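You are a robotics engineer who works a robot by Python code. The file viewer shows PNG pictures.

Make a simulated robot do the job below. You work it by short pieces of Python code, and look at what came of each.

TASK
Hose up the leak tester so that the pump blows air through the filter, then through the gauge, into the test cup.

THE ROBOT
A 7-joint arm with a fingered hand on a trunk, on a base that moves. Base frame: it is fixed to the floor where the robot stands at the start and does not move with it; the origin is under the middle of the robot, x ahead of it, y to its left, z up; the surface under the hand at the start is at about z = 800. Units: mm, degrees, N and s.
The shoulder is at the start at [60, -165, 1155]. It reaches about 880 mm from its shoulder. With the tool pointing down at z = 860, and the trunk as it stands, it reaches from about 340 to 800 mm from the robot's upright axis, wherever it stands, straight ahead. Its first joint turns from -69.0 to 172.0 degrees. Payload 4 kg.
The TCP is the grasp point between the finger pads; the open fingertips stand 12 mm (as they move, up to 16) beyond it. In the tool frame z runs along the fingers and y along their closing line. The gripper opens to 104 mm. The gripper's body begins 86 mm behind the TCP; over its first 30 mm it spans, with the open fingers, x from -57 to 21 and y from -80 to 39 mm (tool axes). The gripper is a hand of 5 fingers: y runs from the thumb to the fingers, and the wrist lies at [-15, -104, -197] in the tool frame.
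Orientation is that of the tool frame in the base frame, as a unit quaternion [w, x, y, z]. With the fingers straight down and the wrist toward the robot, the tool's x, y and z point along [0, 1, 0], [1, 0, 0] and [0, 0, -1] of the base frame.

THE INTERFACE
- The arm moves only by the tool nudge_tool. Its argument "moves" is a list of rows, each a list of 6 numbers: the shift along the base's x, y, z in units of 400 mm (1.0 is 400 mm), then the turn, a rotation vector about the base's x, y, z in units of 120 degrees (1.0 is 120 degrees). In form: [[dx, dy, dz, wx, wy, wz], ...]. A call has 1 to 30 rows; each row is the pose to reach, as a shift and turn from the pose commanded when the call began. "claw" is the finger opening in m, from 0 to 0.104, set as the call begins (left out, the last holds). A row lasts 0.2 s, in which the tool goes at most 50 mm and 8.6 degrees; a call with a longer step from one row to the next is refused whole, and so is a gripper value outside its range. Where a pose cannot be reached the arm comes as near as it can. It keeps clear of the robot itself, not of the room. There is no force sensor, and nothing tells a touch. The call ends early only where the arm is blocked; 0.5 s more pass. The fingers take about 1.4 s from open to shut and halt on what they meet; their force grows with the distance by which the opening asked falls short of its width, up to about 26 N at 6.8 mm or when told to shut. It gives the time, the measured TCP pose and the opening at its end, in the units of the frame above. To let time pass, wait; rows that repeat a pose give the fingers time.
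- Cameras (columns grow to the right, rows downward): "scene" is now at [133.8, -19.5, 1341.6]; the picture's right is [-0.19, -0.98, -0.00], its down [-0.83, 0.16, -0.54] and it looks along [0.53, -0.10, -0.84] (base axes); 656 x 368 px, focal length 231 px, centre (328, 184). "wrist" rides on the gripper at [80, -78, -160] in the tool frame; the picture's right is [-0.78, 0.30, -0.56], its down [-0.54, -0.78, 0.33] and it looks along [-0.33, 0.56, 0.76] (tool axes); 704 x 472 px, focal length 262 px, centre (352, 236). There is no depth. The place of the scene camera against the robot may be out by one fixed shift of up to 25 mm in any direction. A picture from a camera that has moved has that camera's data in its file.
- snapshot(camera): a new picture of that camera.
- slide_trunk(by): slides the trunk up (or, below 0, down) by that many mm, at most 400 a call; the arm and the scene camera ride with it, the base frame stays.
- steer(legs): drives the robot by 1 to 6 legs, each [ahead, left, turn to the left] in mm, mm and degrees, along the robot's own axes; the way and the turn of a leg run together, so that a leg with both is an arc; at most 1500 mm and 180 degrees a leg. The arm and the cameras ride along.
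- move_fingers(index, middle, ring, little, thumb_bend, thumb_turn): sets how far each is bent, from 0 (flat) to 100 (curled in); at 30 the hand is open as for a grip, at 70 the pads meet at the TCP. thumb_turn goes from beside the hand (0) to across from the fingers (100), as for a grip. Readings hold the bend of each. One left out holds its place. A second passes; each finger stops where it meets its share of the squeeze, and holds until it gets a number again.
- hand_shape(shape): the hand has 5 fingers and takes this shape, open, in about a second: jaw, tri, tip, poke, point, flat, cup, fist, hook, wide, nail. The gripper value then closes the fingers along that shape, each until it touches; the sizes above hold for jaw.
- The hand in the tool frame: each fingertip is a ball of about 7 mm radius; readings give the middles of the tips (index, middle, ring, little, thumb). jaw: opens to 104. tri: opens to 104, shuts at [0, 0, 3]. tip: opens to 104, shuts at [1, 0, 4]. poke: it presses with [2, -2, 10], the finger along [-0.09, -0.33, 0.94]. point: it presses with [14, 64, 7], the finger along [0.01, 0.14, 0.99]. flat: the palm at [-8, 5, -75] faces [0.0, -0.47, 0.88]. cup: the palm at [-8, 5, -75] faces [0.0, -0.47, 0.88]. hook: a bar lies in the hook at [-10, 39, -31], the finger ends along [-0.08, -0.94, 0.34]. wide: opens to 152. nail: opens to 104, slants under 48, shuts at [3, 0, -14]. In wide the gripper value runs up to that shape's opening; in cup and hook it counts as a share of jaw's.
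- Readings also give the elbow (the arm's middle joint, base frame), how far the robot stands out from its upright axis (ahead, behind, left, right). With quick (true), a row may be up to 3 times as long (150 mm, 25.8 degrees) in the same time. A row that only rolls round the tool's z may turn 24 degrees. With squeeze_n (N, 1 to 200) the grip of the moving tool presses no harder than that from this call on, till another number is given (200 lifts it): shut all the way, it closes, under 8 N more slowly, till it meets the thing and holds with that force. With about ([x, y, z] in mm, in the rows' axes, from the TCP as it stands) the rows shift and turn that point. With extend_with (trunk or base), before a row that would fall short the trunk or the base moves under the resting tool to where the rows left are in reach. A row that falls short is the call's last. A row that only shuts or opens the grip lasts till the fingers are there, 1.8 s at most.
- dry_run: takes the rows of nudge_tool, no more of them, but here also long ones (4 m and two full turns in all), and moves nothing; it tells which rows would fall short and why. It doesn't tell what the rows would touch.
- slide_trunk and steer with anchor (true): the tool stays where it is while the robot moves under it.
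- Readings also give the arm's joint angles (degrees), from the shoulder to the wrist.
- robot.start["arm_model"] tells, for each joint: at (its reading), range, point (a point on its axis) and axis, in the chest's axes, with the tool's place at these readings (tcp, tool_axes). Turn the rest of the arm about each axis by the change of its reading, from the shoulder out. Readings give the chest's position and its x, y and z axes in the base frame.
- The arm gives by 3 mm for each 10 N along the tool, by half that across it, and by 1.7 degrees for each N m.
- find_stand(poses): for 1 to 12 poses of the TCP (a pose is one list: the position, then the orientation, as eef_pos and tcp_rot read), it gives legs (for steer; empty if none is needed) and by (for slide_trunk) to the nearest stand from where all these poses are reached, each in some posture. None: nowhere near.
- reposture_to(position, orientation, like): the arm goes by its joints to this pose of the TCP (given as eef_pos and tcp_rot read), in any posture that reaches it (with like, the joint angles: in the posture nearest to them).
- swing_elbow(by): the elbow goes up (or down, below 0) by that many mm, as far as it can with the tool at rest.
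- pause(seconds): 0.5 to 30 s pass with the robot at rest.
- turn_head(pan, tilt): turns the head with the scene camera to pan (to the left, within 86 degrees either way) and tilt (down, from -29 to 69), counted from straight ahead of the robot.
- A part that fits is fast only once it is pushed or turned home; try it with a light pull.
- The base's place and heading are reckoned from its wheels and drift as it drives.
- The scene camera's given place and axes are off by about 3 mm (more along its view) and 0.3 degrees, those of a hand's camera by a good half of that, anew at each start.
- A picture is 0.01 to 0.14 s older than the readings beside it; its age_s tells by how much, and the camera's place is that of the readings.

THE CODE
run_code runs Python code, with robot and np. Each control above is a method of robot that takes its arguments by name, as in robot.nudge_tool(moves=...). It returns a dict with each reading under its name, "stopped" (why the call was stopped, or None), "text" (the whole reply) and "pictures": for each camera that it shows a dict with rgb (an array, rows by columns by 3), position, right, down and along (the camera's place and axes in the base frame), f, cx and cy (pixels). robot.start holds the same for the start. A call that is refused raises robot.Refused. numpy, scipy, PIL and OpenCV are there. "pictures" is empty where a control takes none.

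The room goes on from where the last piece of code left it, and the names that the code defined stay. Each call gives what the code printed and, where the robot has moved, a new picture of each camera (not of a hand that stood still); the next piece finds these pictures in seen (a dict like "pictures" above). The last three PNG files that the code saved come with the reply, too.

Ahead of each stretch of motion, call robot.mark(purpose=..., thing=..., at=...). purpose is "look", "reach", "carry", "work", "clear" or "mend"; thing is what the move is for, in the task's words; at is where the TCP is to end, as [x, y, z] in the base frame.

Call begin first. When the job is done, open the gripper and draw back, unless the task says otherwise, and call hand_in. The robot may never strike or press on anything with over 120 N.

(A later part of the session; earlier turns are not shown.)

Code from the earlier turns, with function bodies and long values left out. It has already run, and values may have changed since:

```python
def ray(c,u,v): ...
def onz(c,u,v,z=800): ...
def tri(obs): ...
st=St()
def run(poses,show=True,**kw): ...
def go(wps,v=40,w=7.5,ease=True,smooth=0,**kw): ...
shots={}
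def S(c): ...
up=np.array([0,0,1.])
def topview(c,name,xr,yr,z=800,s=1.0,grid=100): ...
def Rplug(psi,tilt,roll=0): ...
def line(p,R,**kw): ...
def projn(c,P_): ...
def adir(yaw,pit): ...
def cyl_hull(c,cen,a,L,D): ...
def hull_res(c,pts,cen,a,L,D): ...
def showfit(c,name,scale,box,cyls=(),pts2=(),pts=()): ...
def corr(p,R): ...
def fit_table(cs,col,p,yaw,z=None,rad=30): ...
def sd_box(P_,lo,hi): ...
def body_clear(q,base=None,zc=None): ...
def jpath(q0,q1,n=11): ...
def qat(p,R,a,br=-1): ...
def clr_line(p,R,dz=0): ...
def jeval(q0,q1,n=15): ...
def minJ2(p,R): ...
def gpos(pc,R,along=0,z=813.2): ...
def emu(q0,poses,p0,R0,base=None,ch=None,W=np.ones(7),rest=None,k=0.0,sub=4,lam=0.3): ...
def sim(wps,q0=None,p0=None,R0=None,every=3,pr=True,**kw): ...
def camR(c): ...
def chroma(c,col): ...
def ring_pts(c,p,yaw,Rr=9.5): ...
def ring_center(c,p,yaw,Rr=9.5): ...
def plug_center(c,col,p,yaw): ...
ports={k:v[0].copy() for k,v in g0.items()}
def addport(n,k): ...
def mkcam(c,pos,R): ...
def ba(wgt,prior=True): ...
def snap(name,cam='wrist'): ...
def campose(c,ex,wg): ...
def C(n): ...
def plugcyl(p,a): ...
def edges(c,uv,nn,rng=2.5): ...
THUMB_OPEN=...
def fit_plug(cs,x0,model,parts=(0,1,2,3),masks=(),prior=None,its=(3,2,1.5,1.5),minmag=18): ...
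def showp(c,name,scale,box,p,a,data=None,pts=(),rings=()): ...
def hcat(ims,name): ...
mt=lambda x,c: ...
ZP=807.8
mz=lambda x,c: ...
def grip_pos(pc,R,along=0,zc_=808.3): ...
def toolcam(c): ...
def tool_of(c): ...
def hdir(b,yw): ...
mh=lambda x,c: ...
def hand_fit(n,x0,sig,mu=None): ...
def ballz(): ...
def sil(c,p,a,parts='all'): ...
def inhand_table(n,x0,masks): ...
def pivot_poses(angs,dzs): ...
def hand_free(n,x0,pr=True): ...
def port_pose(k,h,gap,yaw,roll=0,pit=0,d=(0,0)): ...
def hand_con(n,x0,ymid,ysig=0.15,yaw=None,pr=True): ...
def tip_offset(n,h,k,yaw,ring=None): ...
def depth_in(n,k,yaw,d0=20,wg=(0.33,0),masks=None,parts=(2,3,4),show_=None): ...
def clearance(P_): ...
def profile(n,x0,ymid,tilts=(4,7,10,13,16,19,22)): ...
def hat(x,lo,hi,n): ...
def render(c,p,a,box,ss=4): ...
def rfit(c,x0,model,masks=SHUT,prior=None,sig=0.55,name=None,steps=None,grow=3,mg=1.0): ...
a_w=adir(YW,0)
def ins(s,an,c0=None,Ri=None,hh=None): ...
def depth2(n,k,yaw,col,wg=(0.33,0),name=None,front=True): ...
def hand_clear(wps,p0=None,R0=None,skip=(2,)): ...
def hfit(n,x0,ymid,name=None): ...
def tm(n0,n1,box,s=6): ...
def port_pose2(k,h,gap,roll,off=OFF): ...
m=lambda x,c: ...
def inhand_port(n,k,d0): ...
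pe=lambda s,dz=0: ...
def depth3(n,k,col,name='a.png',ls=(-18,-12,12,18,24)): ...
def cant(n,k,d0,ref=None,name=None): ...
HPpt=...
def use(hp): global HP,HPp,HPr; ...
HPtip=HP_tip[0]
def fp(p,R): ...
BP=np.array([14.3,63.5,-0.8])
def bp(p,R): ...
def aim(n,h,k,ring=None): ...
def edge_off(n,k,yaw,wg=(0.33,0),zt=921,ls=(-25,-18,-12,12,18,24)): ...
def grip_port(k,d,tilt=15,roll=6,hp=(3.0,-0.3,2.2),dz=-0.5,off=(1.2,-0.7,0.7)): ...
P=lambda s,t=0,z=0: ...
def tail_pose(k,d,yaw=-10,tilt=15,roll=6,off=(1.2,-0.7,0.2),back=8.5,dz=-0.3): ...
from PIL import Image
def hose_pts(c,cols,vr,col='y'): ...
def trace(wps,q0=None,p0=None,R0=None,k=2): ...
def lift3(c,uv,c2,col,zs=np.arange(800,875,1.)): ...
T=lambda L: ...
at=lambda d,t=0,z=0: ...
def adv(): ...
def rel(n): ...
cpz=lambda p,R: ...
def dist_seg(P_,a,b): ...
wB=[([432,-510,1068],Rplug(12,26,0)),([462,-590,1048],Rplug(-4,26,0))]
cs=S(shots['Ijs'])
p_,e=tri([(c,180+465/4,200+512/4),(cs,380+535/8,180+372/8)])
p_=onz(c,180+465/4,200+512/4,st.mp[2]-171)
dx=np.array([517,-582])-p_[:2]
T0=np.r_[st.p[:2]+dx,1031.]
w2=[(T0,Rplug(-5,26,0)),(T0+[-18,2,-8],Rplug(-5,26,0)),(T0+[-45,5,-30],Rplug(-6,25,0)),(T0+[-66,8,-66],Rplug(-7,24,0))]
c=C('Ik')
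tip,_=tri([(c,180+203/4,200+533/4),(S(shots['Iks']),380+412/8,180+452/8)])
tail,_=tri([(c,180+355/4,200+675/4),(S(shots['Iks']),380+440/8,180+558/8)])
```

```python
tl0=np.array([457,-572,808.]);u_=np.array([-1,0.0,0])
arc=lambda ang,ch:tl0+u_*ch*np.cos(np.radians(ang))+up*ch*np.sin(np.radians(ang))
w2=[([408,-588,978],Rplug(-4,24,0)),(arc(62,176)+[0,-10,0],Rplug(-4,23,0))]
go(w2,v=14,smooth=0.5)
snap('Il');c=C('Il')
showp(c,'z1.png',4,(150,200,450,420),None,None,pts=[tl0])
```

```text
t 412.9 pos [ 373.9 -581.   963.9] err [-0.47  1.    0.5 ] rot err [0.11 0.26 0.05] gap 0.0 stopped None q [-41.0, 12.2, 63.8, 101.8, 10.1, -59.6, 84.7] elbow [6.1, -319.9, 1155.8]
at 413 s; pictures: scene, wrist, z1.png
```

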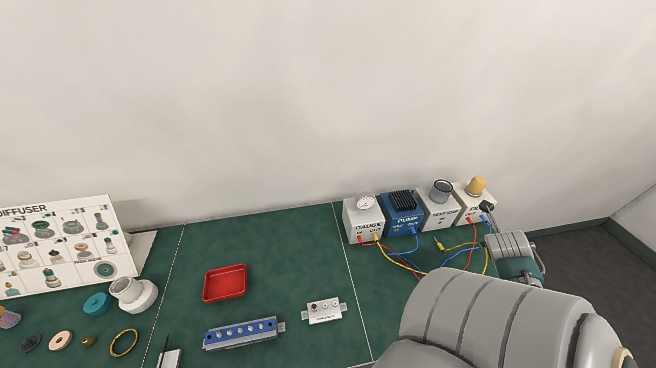

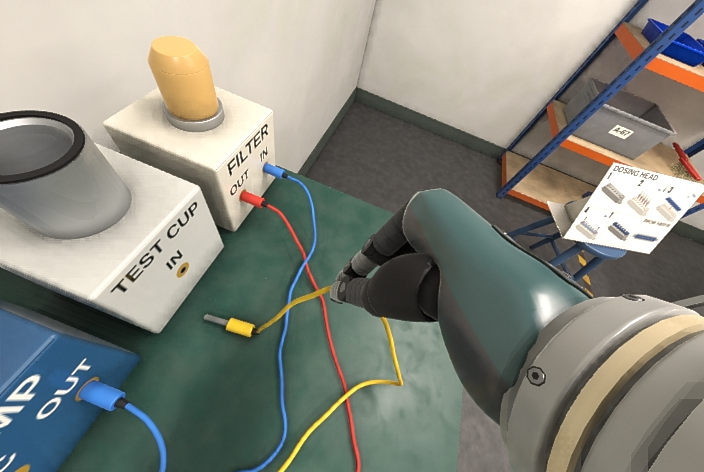

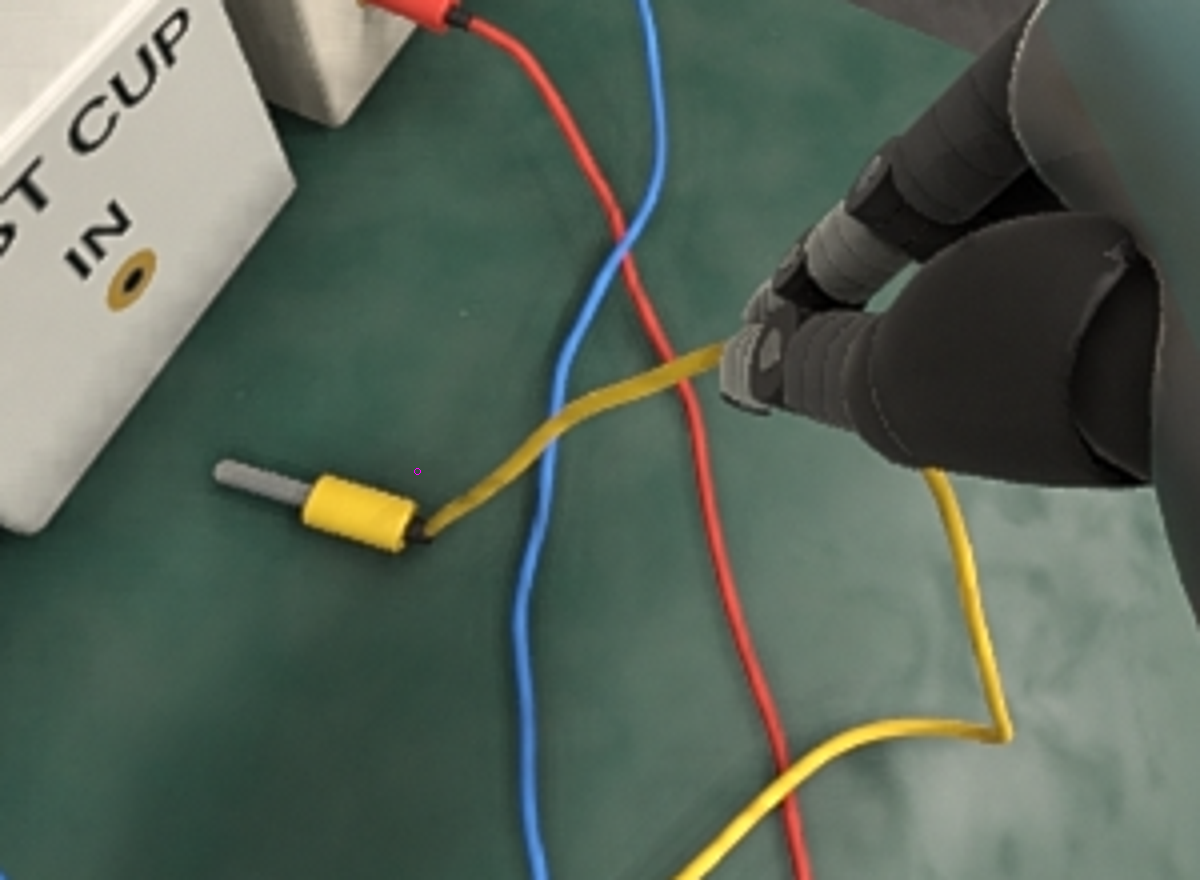

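```python
tl0=onz(c,150+430/4,200+533/4,810);print(tl0,np.linalg.norm(st.mp+st.mR.apply([1.5,-1,0])-tl0))
ch0=np.linalg.norm(st.p-tl0);print(ch0)
u_=np.array([-0.985,-0.17,0])
w2=[(arc(48,ch0+0.5),Rplug(0,21,0)),(arc(34,ch0+1),Rplug(2,19,0)),(arc(20,ch0+1.5),Rplug(2,17,0)),(arc(9,ch0+1.5),Rplug(2,15,0))]
q,p,R=sim(w2);print(p)
go(w2,v=20,smooth=0.5)
snap('Im');c=C('Im')
Image.fromarray(c['rgb']).resize((1408,944),Image.BICUBIC).save('z1.png')
```

```text
[ 446.01 -556.55  810.  ] 171.50060260995684
171.20535834208786
6 rows; end [-43   7  58  83   9 -39  77] min margin 20 joint 1 row 3 arm clear 171 body 24 [1, 2] min|J6| 39 maxJ2 11
[ 277.99 -585.55  837.02]
t 416.4 pos [ 278.2 -585.8  838.5] err [ 0.21 -0.25  1.48] rot err [ 0.04 -0.17  0.32] gap 0.0 stopped None q [-43.6, 6.8, 57.5, 84.5, 9.0, -38.4, 77.6] elbow [-21.7, -296.9, 1153.7]
at 417 s; pictures: scene, wrist, z1.png
```

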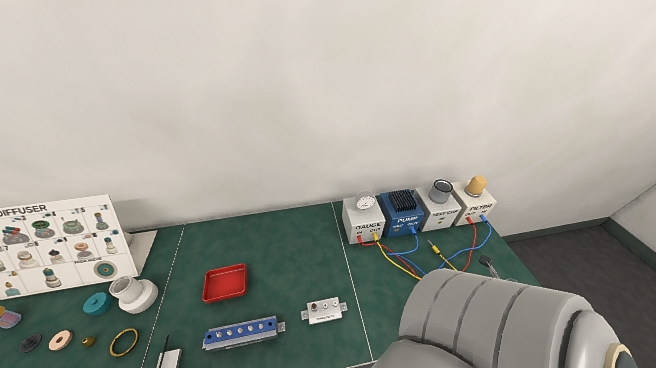

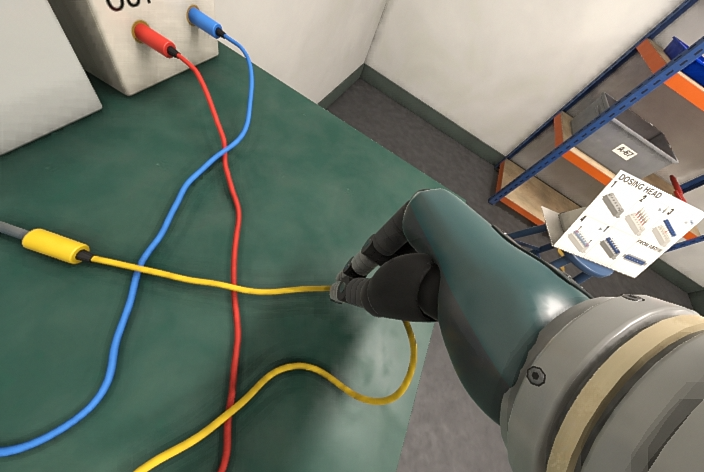

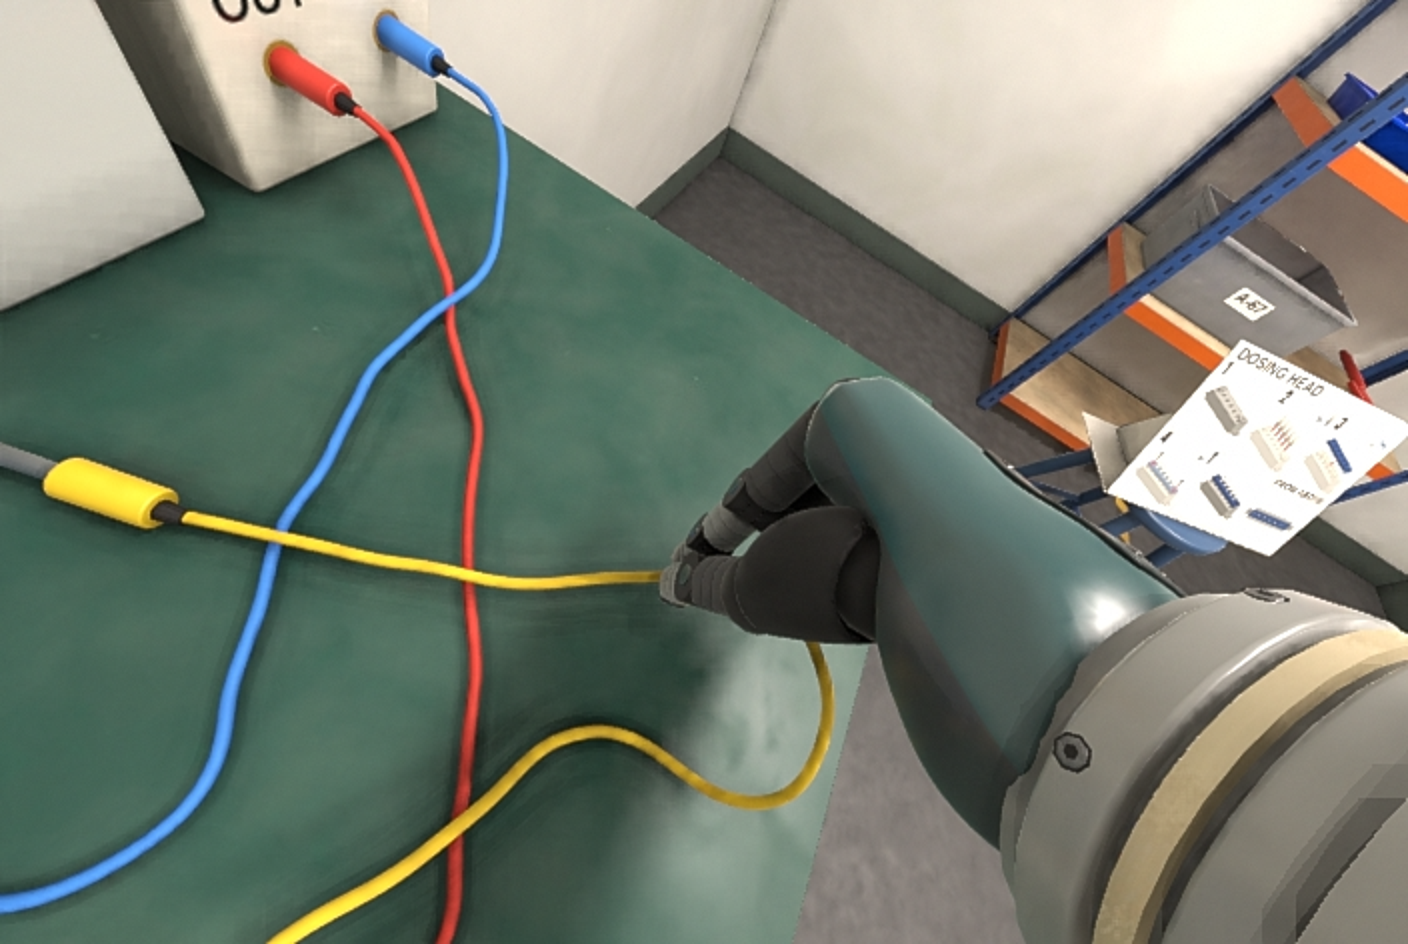

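```python
x,rms,data=fit_plug([c],[472,-555,3],mz,parts=(2,3,4),its=(6,4,2,1.5));print(x,rms)
pc=np.array([x[0],x[1],ZP])
robot.mark(purpose='clear',thing='yellow hose',at=list(np.round(st.p+[15,0,35])))
run([(st.p+[0,0,-4],st.R)]*2,claw=0.025)
robot.mark(purpose='reach',thing='free plug of the yellow hose',at=list(np.round(pc)))
Ry1=Rplug(x[2],14,0);pg=grip_pos(pc,Ry1,0.3,808.0)
use(HPtip)
w=[(st.p+[10,0,30],st.R),([390,-570,868],Ry1),(pg+[-8,0,42],Ry1)]
sim(w);hand_clear(w)
go(w,smooth=1)
snap('In');snap('Ins','scene');c=C('In')
showp(c,'z1.png',5,(220,220,460,380),pc,adir(x[2],0))
```

```text
[ 472. -555.    3.] nan
t 417.4 pos [ 276.7 -585.4  834. ] err [-1.29  0.15  0.98] rot err [ 0.04 -0.17  0.32] gap 24.5 stopped None q [-43.1, 6.9, 57.4, 83.6, 8.6, -37.9, 77.6] elbow [-19.3, -297.6, 1154.5]
7 rows; end [-24  22  51  76  -1 -54  82] min margin 22 joint 1 row 1 arm clear 140 body 37 [1, 2] min|J6| 41 maxJ2 22
hand clear: 
t 419.4 pos [ 462.4 -552.7  855.4] err [-0.02  2.88  2.08] rot err [0.32 0.1  0.04] gap 29.2 stopped None q [-24.6, 21.8, 50.4, 77.8, -0.6, -55.0, 82.1] elbow [110.7, -321.3, 1118.7]
at 419 s; pictures: scene, wrist, z1.png
```

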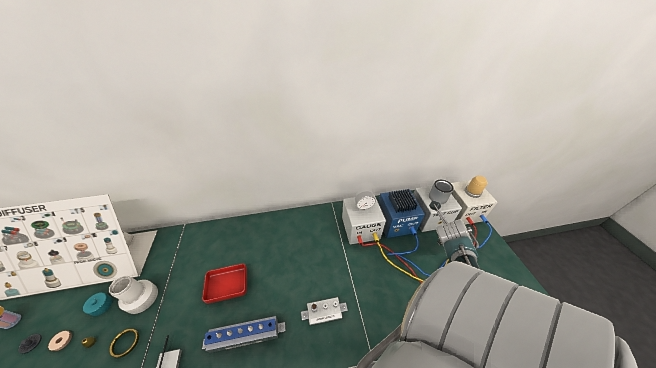

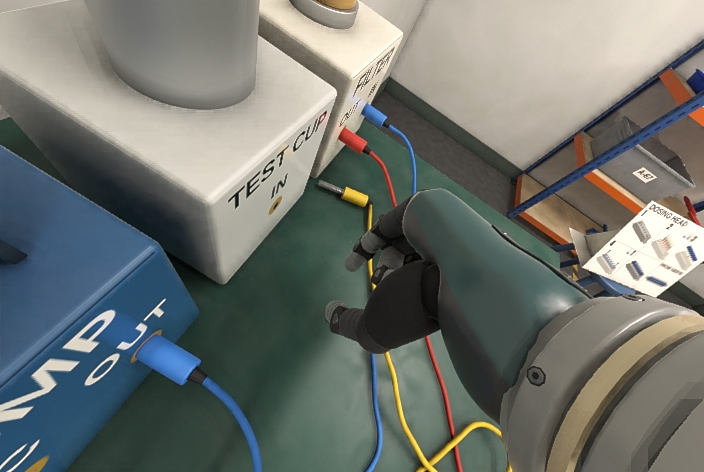

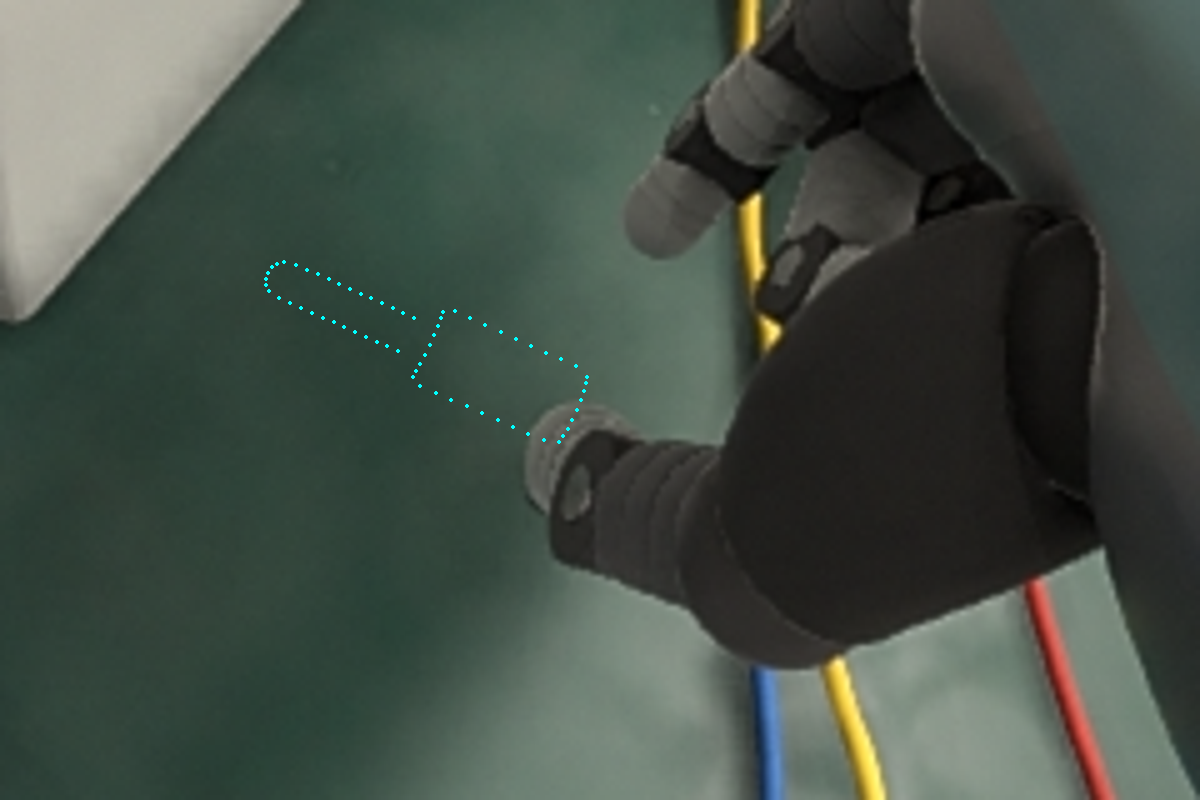

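```python
snap('Io');c=C('Io')
p0=onz(c,354,197,ZP);p1=onz(c,319,183,ZP);print(p0,p1)
x,rms,data=fit_plug([c],[p0[0],p0[1],np.degrees(np.arctan2(*(p1-p0)[[1,0]]))],mz);print(x,rms)
pc=np.array([x[0],x[1],ZP])
showp(c,'z1.png',8,(300,100,440,230),*mz(x,0))
uv=[(u/2,v/2) for u,v in [(358,110),(385,132),(410,180),(432,240),(448,300),(458,355),(476,420)]]
Rr=lift3(C('Im'),uv,C('Ik'),'r',np.arange(798,860,.5));print(np.round(Rr,1))
uv=[(u/2,v/2) for u,v in [(452,72),(490,100),(503,160),(497,240),(470,288),(420,325),(372,372),(330,450)]]
Bb=lift3(C('Im'),uv,C('Ik'),'b',np.arange(798,860,.5));print(np.round(Bb,1))
```

```text
[ 483.82 -675.43  807.8 ] [ 525.3  -667.97  807.8 ]
[ 482.94 -676.06    9.32] 0.3401991002076474
[[ 506.9 -719.5  837.5  129.8]
 [ 477.  -699.3  851.   115.9]
 [ 462.3 -692.4  840.   118. ]
 [ 441.8 -675.8  830.5  116.5]
 [ 427.  -662.8  814.    64.6]
 [ 413.1 -647.5  800.    60.1]
 [ 386.3 -618.9  804.   109. ]]
[[ 483.4 -758.3  853.5   76.5]
 [ 461.1 -754.6  853.    63.9]
 [ 440.9 -732.4  843.    80.6]
 [ 423.7 -698.2  827.5   86.8]
 [ 419.7 -669.   821.5   87.5]
 [ 425.  -640.2  818.5   93.1]
 [ 427.  -611.5  814.5   91.6]
 [ 419.1 -576.2  810.5   90.1]]
at 419 s; pictures: z1.png
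```

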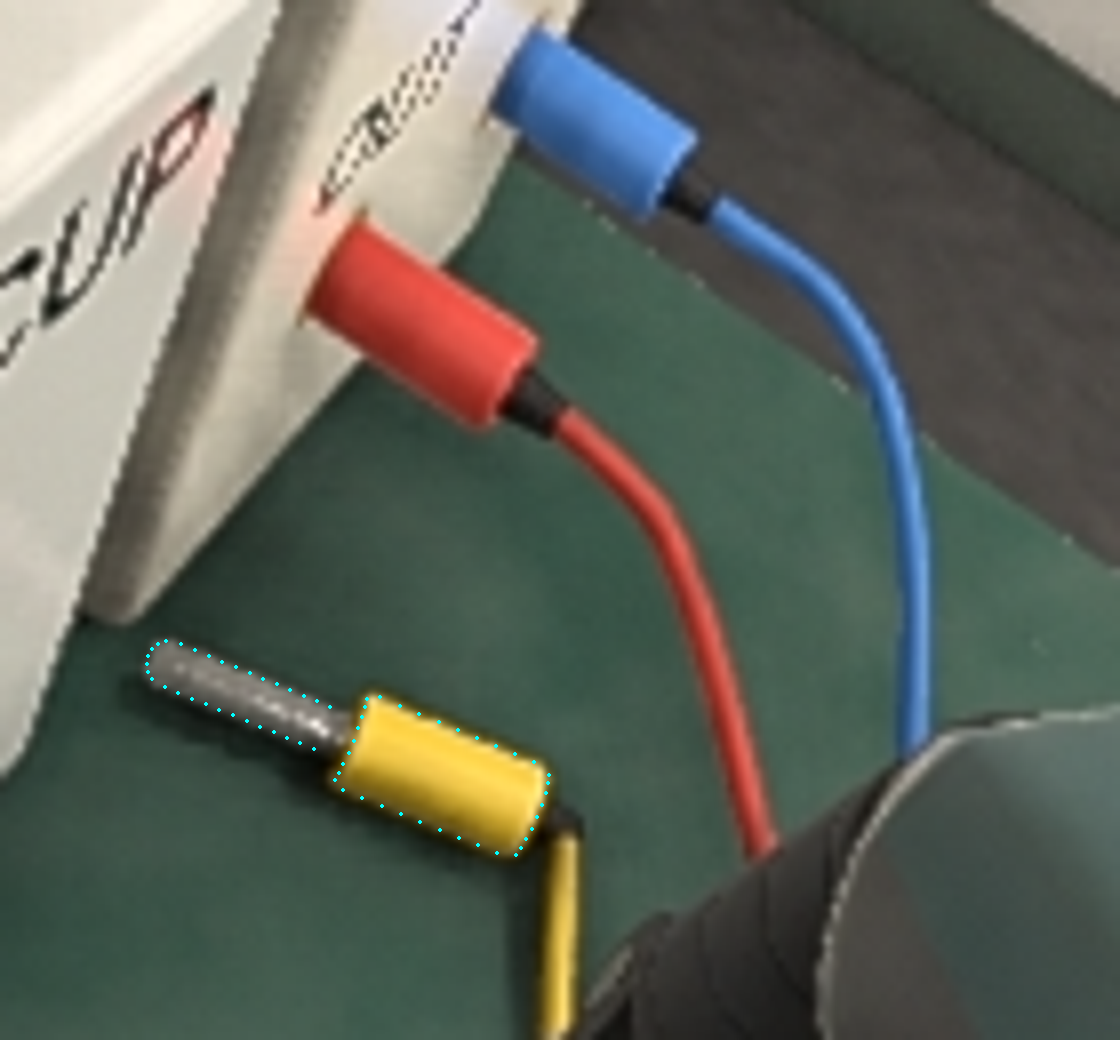

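```python
for (uu,vv),z in zip([(300+568/8,100+840/8),(300+562/8,100+940/8),(300+558/8,100+1030/8),(220+750/5,220+20/5),(220+750/5,220+220/5),(220+768/5,220+335/5),(220+835/5,220+670/5),(220+873/5,220+790/5)],(808,809,810,810,812,814,815,812)):
    print(np.round(onz(c,uu,vv,z),1),np.round(onz(c,uu,vv,z+4),1))
print(HPpt,BP)
topview(c,'z1.png',(330,560),(-760,-420),z=808,s=3.5,grid=50)
```

```text
[ 462.2 -677.4  808. ] [ 462.9 -673.8  812. ]
[ 457.5 -659.9  809. ] [ 458.3 -656.5  813. ]
[ 453.4 -645.   810. ] [ 454.2 -641.9  814. ]
[ 455.2 -650.9  810. ] [ 456.  -647.7  814. ]
[ 440.1 -605.1  812. ] [ 441.1 -602.8  816. ]
[ 429.5 -583.6  814. ] [ 430.8 -581.6  818. ]
[ 399.6 -533.3  815. ] [ 401.4 -532.2  819. ]
[ 386.2 -519.3  812. ] [ 388.2 -518.5  816. ]
[((14, 63, 0), 7), ((14, 60, -25), 9), ((14, 56, -50), 11), ((12, 50, -75), 14), ((0, -30, -45), 18), ((-30, 20, -45), 25), ((-15, -10, -105), 42), ((-15, -55, -150), 45), ((80, -78, -160), 22), ((85, -88, -178), 22), ((40, -85, -170), 15)] [14.3 63.5 -0.8]
at 419 s; pictures: z1.png
```

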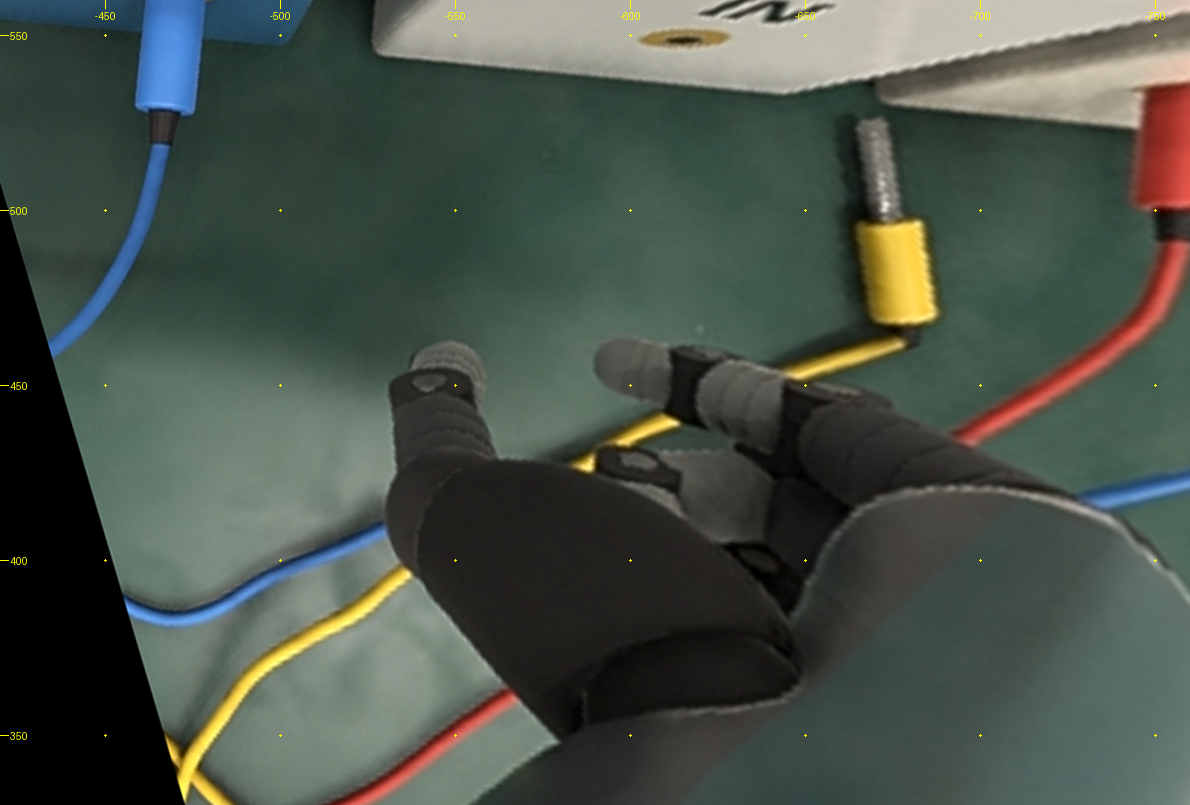

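```python
Ry1=Rplug(9.3,12,0)
a_=adir(9.3,0);l_=np.cross(up,a_)
robot.mark(purpose='reach',thing='free plug of the yellow hose',at=[474,-632,812])
tab=[(0.025,st.r['fingertips'][0],st.r['fingertips'][4])]
for cl,P_ in ((0.055,[464,-578,858]),(0.08,[467,-602,860]),(0.104,[470,-620,860])):
    run([((st.p+P_)/2,Ry1),(np.array(P_,float),Ry1)],claw=cl)
    tab.append((cl,st.r['fingertips'][0],st.r['fingertips'][4],st.r['bend']))
for t in tab: print(t)
print(st.r['fingertips'])
snap('Ip');c=C('Ip')
x,rms,data=fit_plug([c],x,mz,masks=[]);print(x,rms)
showp(c,'z1.png',5,(240,150,480,370),*mz(x,0))
```

```text
t 420.3 pos [ 462.8 -577.6  859.6] err [-1.2  0.4  1.6] rot err [ 0.29 -0.07  0.07] gap 53.6 stopped None q [-27.5, 25.8, 50.2, 74.1, 6.5, -50.8, 74.7] elbow [113.7, -339.2, 1135.2]
t 421.8 pos [ 467.2 -601.3  861.1] err [0.2 0.7 1.1] rot err [0.28 0.04 0.08] gap 76.0 stopped None q [-27.2, 28.6, 51.1, 69.3, 9.1, -48.5, 72.5] elbow [124.7, -352.4, 1145.3]
t 422.6 pos [ 469.8 -620.4  860.1] err [-0.2 -0.4  0.1] rot err [0.39 0.05 0.09] gap 97.0 stopped None q [-26.6, 31.1, 51.4, 64.5, 11.3, -46.2, 70.5] elbow [137.6, -362.1, 1148.4]
(0.025, [-0.1, 19.3, 4.3], [-0.1, -20.7, 3.1])
(0.055, [0.5, 35.0, 4.1], [0.2, -35.5, 3.6], [49.0, 93.0, 95.0, 96.0, 50.0, 100.0])
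(0.08, [-0.4, 46.5, 4.1], [-0.1, -48.5, 2.9], [39.0, 93.0, 95.0, 96.0, 41.0, 99.0])
(0.104, [-0.7, 57.8, 3.3], [0.3, -59.2, 2.0], [31.0, 93.0, 95.0, 96.0, 33.0, 97.0])
[[-0.7, 57.8, 3.3], [-8.5, -3.9, -47.4], [-24.8, -7.1, -55.3], [-34.9, -8.1, -62.3], [0.3, -59.2, 2.0]]
[ 483.09 -676.28    9.26] 0.4358601711804008
at 423 s; pictures: scene, wrist, z1.png
```

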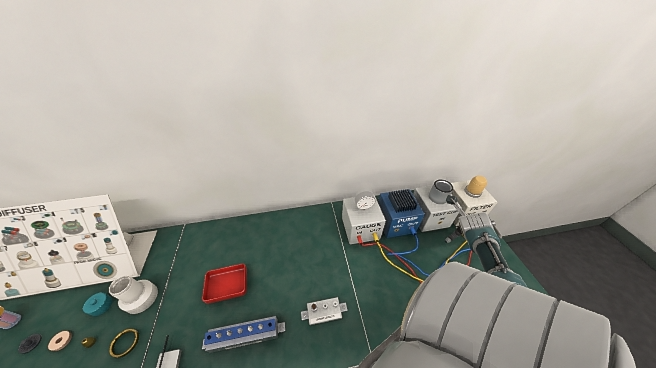

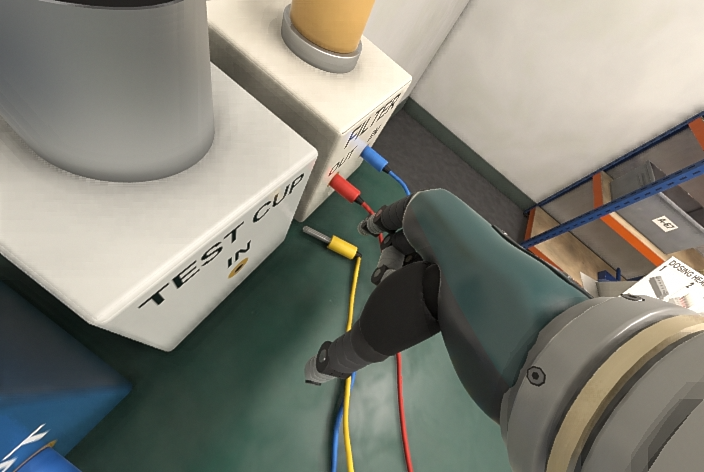

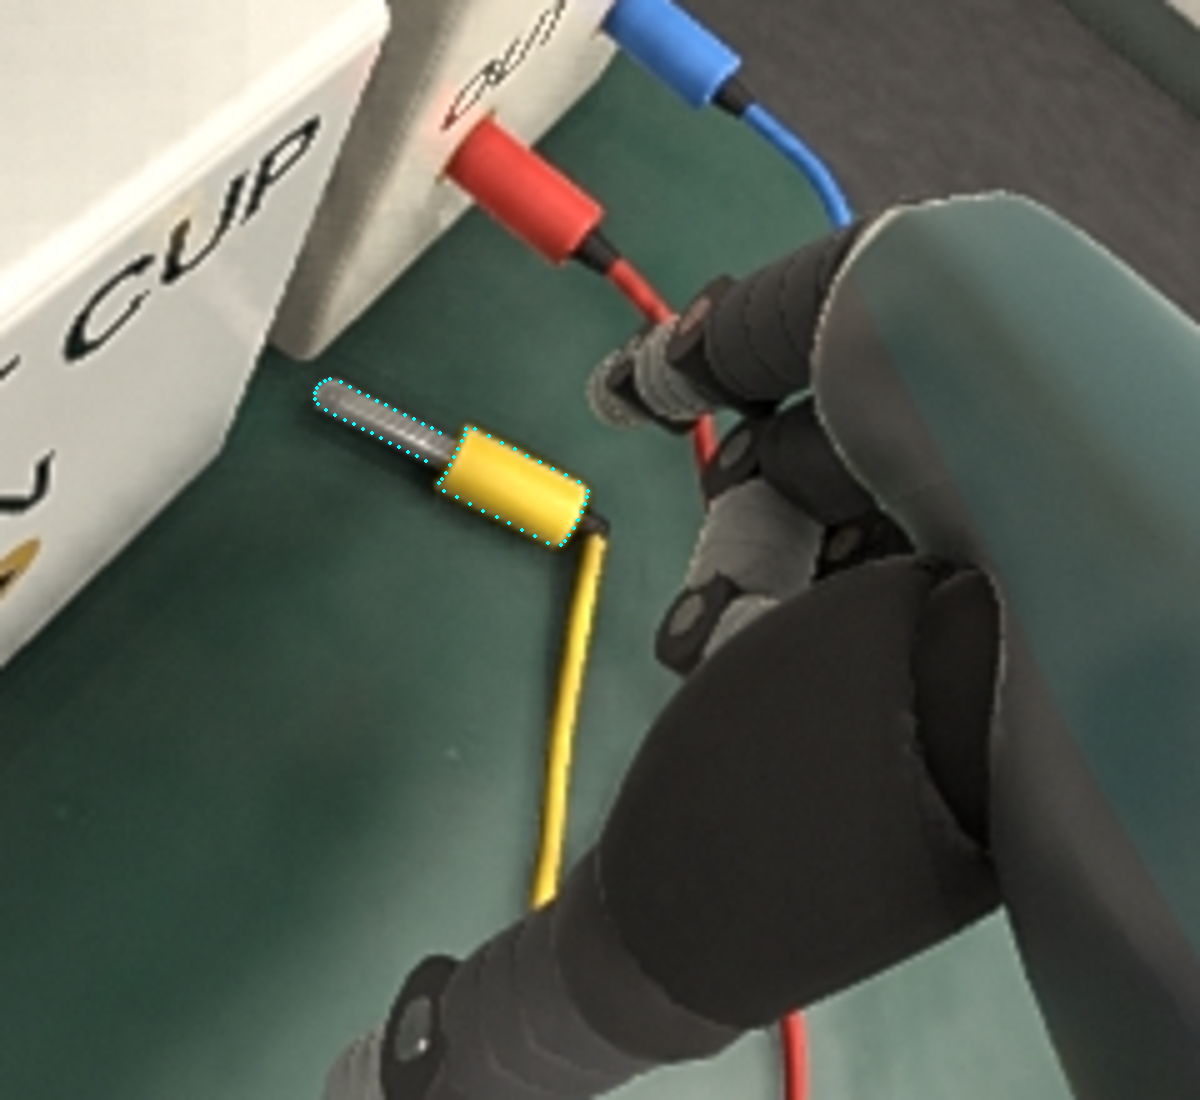

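```python
tc=toolcam(shots['Ip'])
def onx(c,u,v,x):
    o,d=ray(c,u,v);return o+d*(x-o[0])/d[0]
for nm,(uu,vv),xx in (('tip',(622,388),-0.7),('DIPside',(622,378),7),('PIPside',(690,322),11),('prox end',(830,270),12)):
    print(nm,np.round(onx(tc,240+uu/5,150+vv/5,xx),1))
pc=np.array([x[0],x[1],ZP]);a_=adir(x[2],0);l_=np.cross(up,a_)
Ry1=Rplug(x[2],12,0)
it=pc-a_*1.5-l_*15.5;it[2]=810.3
pg=it-Ry1.apply([-0.7,57.8,3.3]);print(it,pg)
red=np.array([ports['fO']-a_w*28,ports['fO']-a_w*36,[477,-699.3,850],[462.3,-692.4,840],[441.8,-675.8,830.5],[424,-659,816]])
for nm,pt in (('DIP',[1,61,-14]),('mid',[2,61,-26]),('PIP',[3,60,-38]),('prox',[5,54,-55]),('mk',[-10,42,-48]),('rk',[-27,38,-52]),('lk',[-43,30,-58])):
    q_=pg+Ry1.apply(pt);print(nm,np.round(q_),round(min(dist_seg(q_[None],red[i],red[i+1])[0] for i in range(5)),1))
use(HPtip);hand_clear([(pg,Ry1)],skip=());sim([(pg,Ry1)])
```

```text
tip [-0.7 59.6  6.6]
DIPside [ 7.  49.5 -7.8]
PIPside [ 11.   46.3 -31.2]
prox end [ 12.   37.  -63.3]
[ 484.11 -691.82  810.3 ] [ 474.8  -634.77  813.67]
DIP [ 483. -695.  828.] 21.8
mid [ 481. -696.  840.] 11.3
PIP [ 480. -695.  851.] 5.2
prox [ 477. -689.  869.] 21.1
mk [ 462. -679.  859.] 22.1
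rk [ 444. -678.  859.] 25.6
lk [ 426. -673.  861.] 34.8
hand clear: boxes 29 (part (10, 55, -45) at [ 475 -635  814]); tops 37 (part (80, -78, -160) at [ 475 -635  814]); bench 2 (part (0, 19, 3) at [ 475 -635  814])
2 rows; end [-19  35  48  45  10 -35  69] min margin 43 joint 1 row 1 arm clear 105 body 1 [1, 2] min|J6| 35 maxJ2 35
at 423 s; pictures: none, as the robot has not moved
```

```python
pg=pg-[0,0,0.6]
go([(pg+l_*9+[0,0,26],Ry1),(pg+l_*1+[0,0,13],Ry1),(pg-l_*0.5+[0,0,5],Ry1),(pg,Ry1)],v=12,smooth=0.3)
snap('Iq');c=C('Iq');print([st.mp+st.mR.apply(st.r['fingertips'][i]) for i in (0,4)])
x,rms,data=fit_plug([c],x,mz,parts=(0,1,2,3));print(x,rms)
showp(c,'z1.png',6,(260,140,460,290),*mz(x,0))
```

```text
t 426.9 pos [ 474.9 -634.6  814.8] err [0.1  0.17 1.73] rot err [0.28 0.04 0.11] gap 96.9 stopped None q [-19.6, 34.4, 48.3, 47.6, 10.3, -35.7, 68.6] elbow [177.0, -352.5, 1148.9]
[array([ 484.31, -691.61,  811.14]), array([ 465.95, -576.07,  813.2 ])]
[ 483.83 -675.68    9.26] 0.26866810701645305
at 427 s; pictures: scene, wrist, z1.png
```

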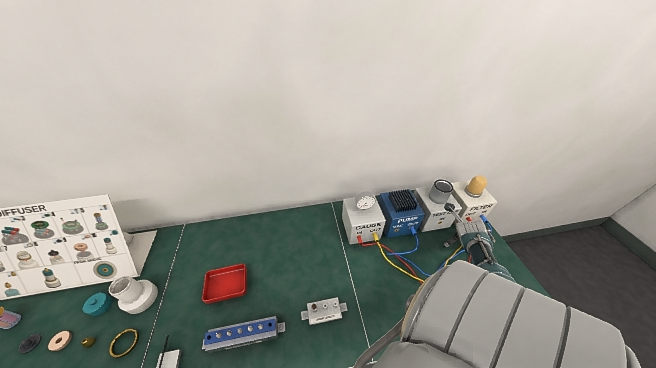

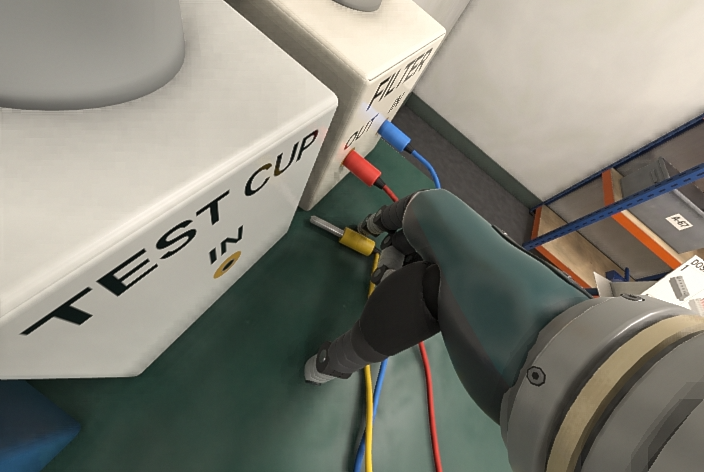

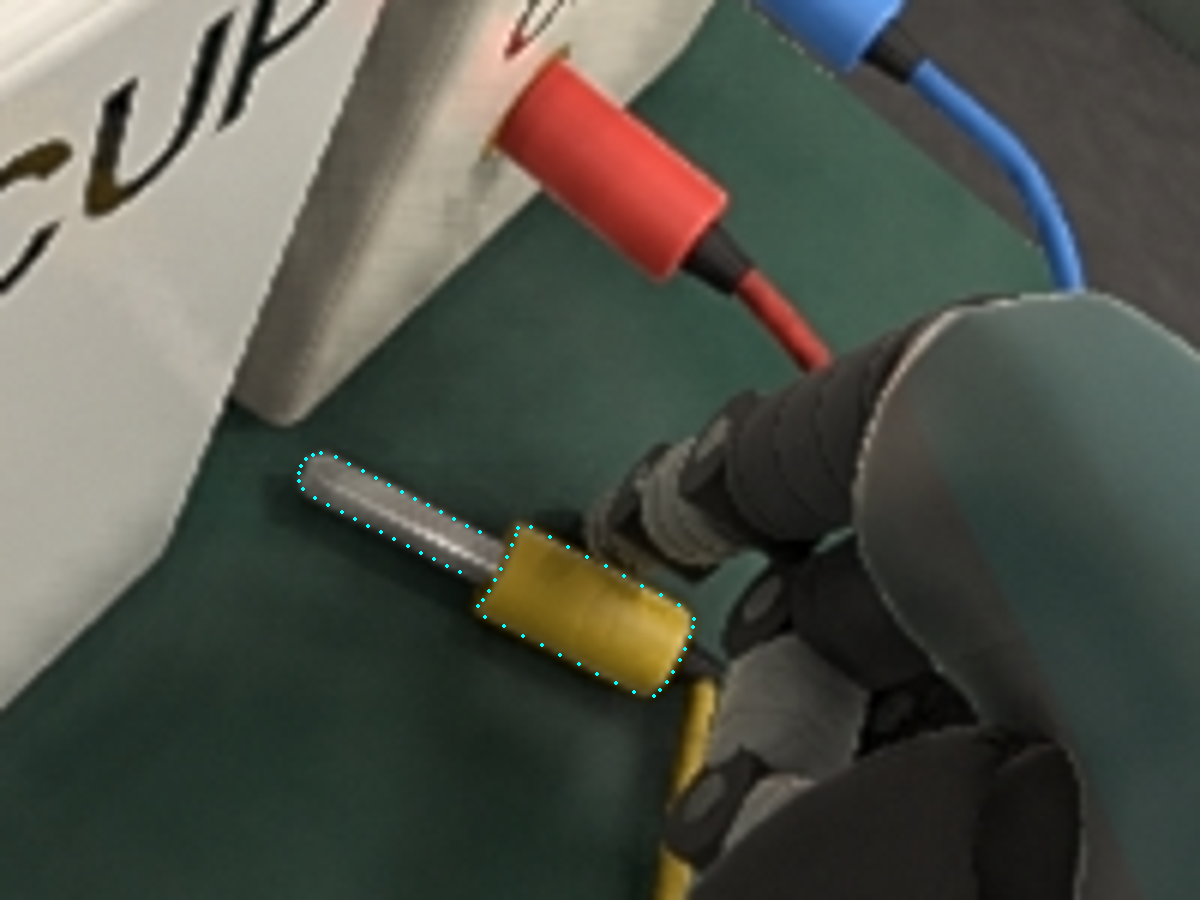

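```python
run([(pg+l_*s,Ry1) for s in (2,4,6,8)],claw=0.055)
snap('Ir');c=C('Ir');ft=[st.mp+st.mR.apply(st.r['fingertips'][i]) for i in (0,4)];print(ft)
g=ft[0]+l_*14.5+a_*1.5
x2,rms,data=fit_plug([c],[g[0],g[1],x[2]],mz,parts=(0,1,2,3),its=(6,4,2,1.5));print(x2,rms)
showp(c,'z1.png',6,(250,190,450,340),*mz(x2,0))
```

```text
t 430.3 pos [ 472.  -625.5  814.3] err [-1.52  1.37  1.23] rot err [0.28 0.04 0.11] gap 54.9 stopped None q [-20.3, 33.0, 48.6, 50.5, 9.0, -37.0, 69.8] elbow [168.8, -352.4, 1144.3]
[array([ 477.69, -658.39,  810.51]), array([ 467.41, -591.28,  811.93])]
[ 478.95 -645.58   14.52] 0.7065279562056549
at 430 s; pictures: scene, wrist, z1.png
```

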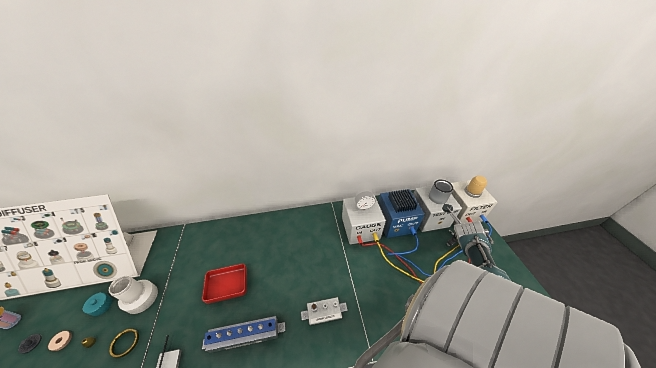

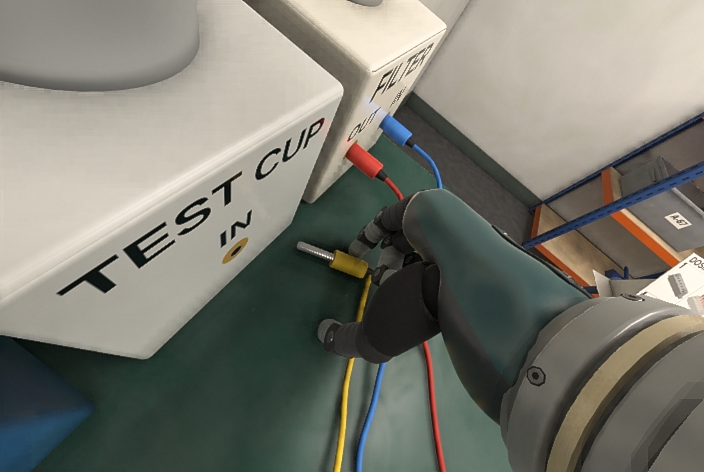

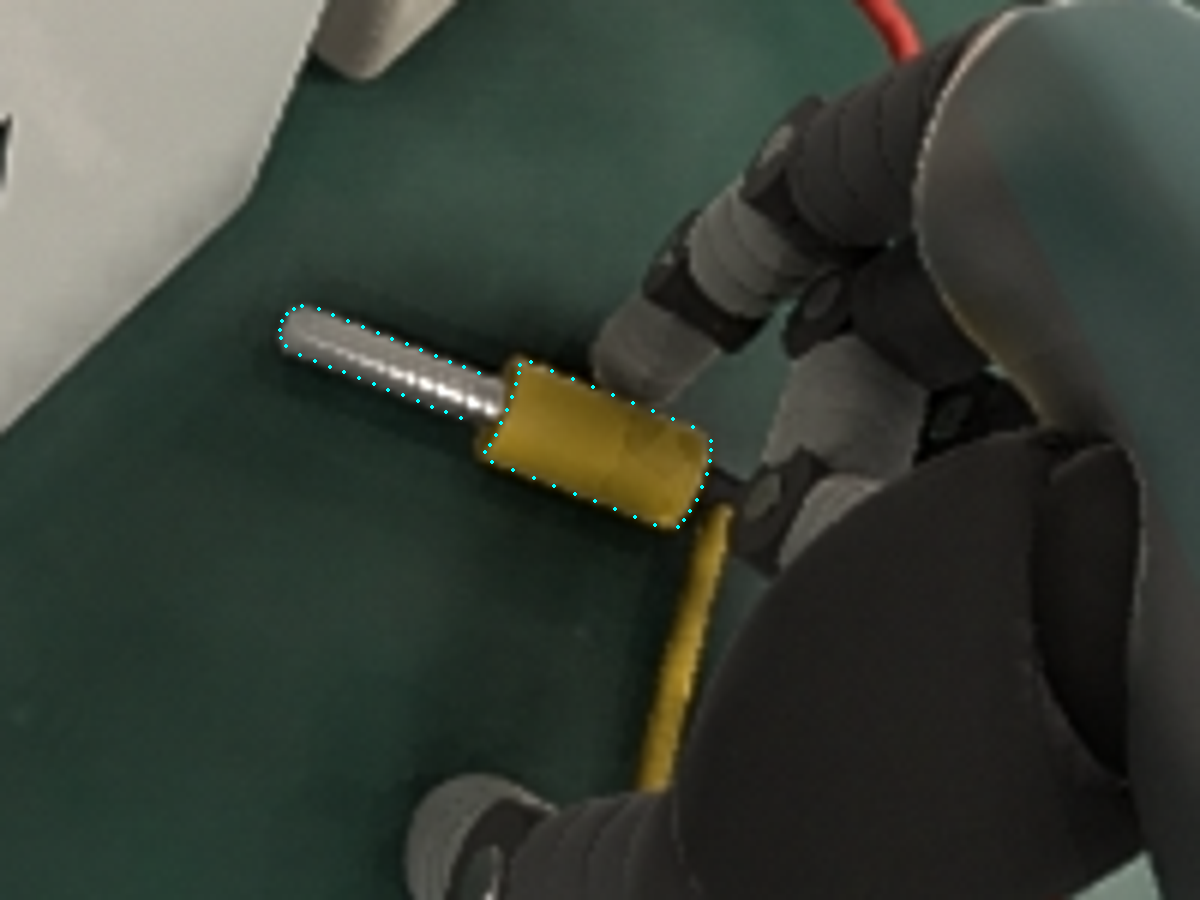

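```python
Ry1=Rplug(17.5,13,0);a_=adir(17.5,0);l_=np.cross(up,a_)
idx=st.p+st.R.apply(st.r['fingertips'][0])
pg=idx+a_*1.0-Ry1.apply(st.r['fingertips'][0]);pg[2]=st.p[2]-0.4
go([(pg,Ry1)],v=2,w=3,claw=0.022)
run([(pg,Ry1)])
snap('Is');c=C('Is');ft=[st.mp+st.mR.apply(st.r['fingertips'][i]) for i in (0,4)];print(ft)
g=ft[0]+l_*13+a_*4
x3,rms,data=fit_plug([c],[g[0],g[1],17],mz,parts=(0,1,2,3),masks=[THUMB_OPEN],its=(6,4,2,1.5));print(x3,rms)
showp(c,'z1.png',6,(250,210,450,360),*mz(x3,0))
pc=np.array([x3[0],x3[1],ZP]);print('in tool',st.mR.inv().apply(pc-st.mp))
```

```text
t 431.9 pos [ 468.  -627.2  814.2] err [-1.75  0.54  1.53] rot err [-0.18  0.07  0.19] gap 22.9 stopped None q [-24.5, 34.2, 46.2, 49.8, 20.2, -30.2, 59.5] elbow [159.9, -365.6, 1152.9]
t 432.6 pos [ 467.7 -627.   813.9] err [-2.05  0.74  1.23] rot err [-0.05  0.09  0.1 ] gap 22.4 stopped None q [-24.5, 34.2, 46.3, 49.8, 20.2, -30.2, 59.6] elbow [157.5, -366.6, 1153.7]
[array([ 473.14, -644.16,  810.32]), array([ 462.62, -608.89,  811.58])]
[ 471.35 -624.67   13.67] 1.0293638745382443
in tool [ 2.72 -1.12  6.88]
at 433 s; pictures: scene, wrist, z1.png
```

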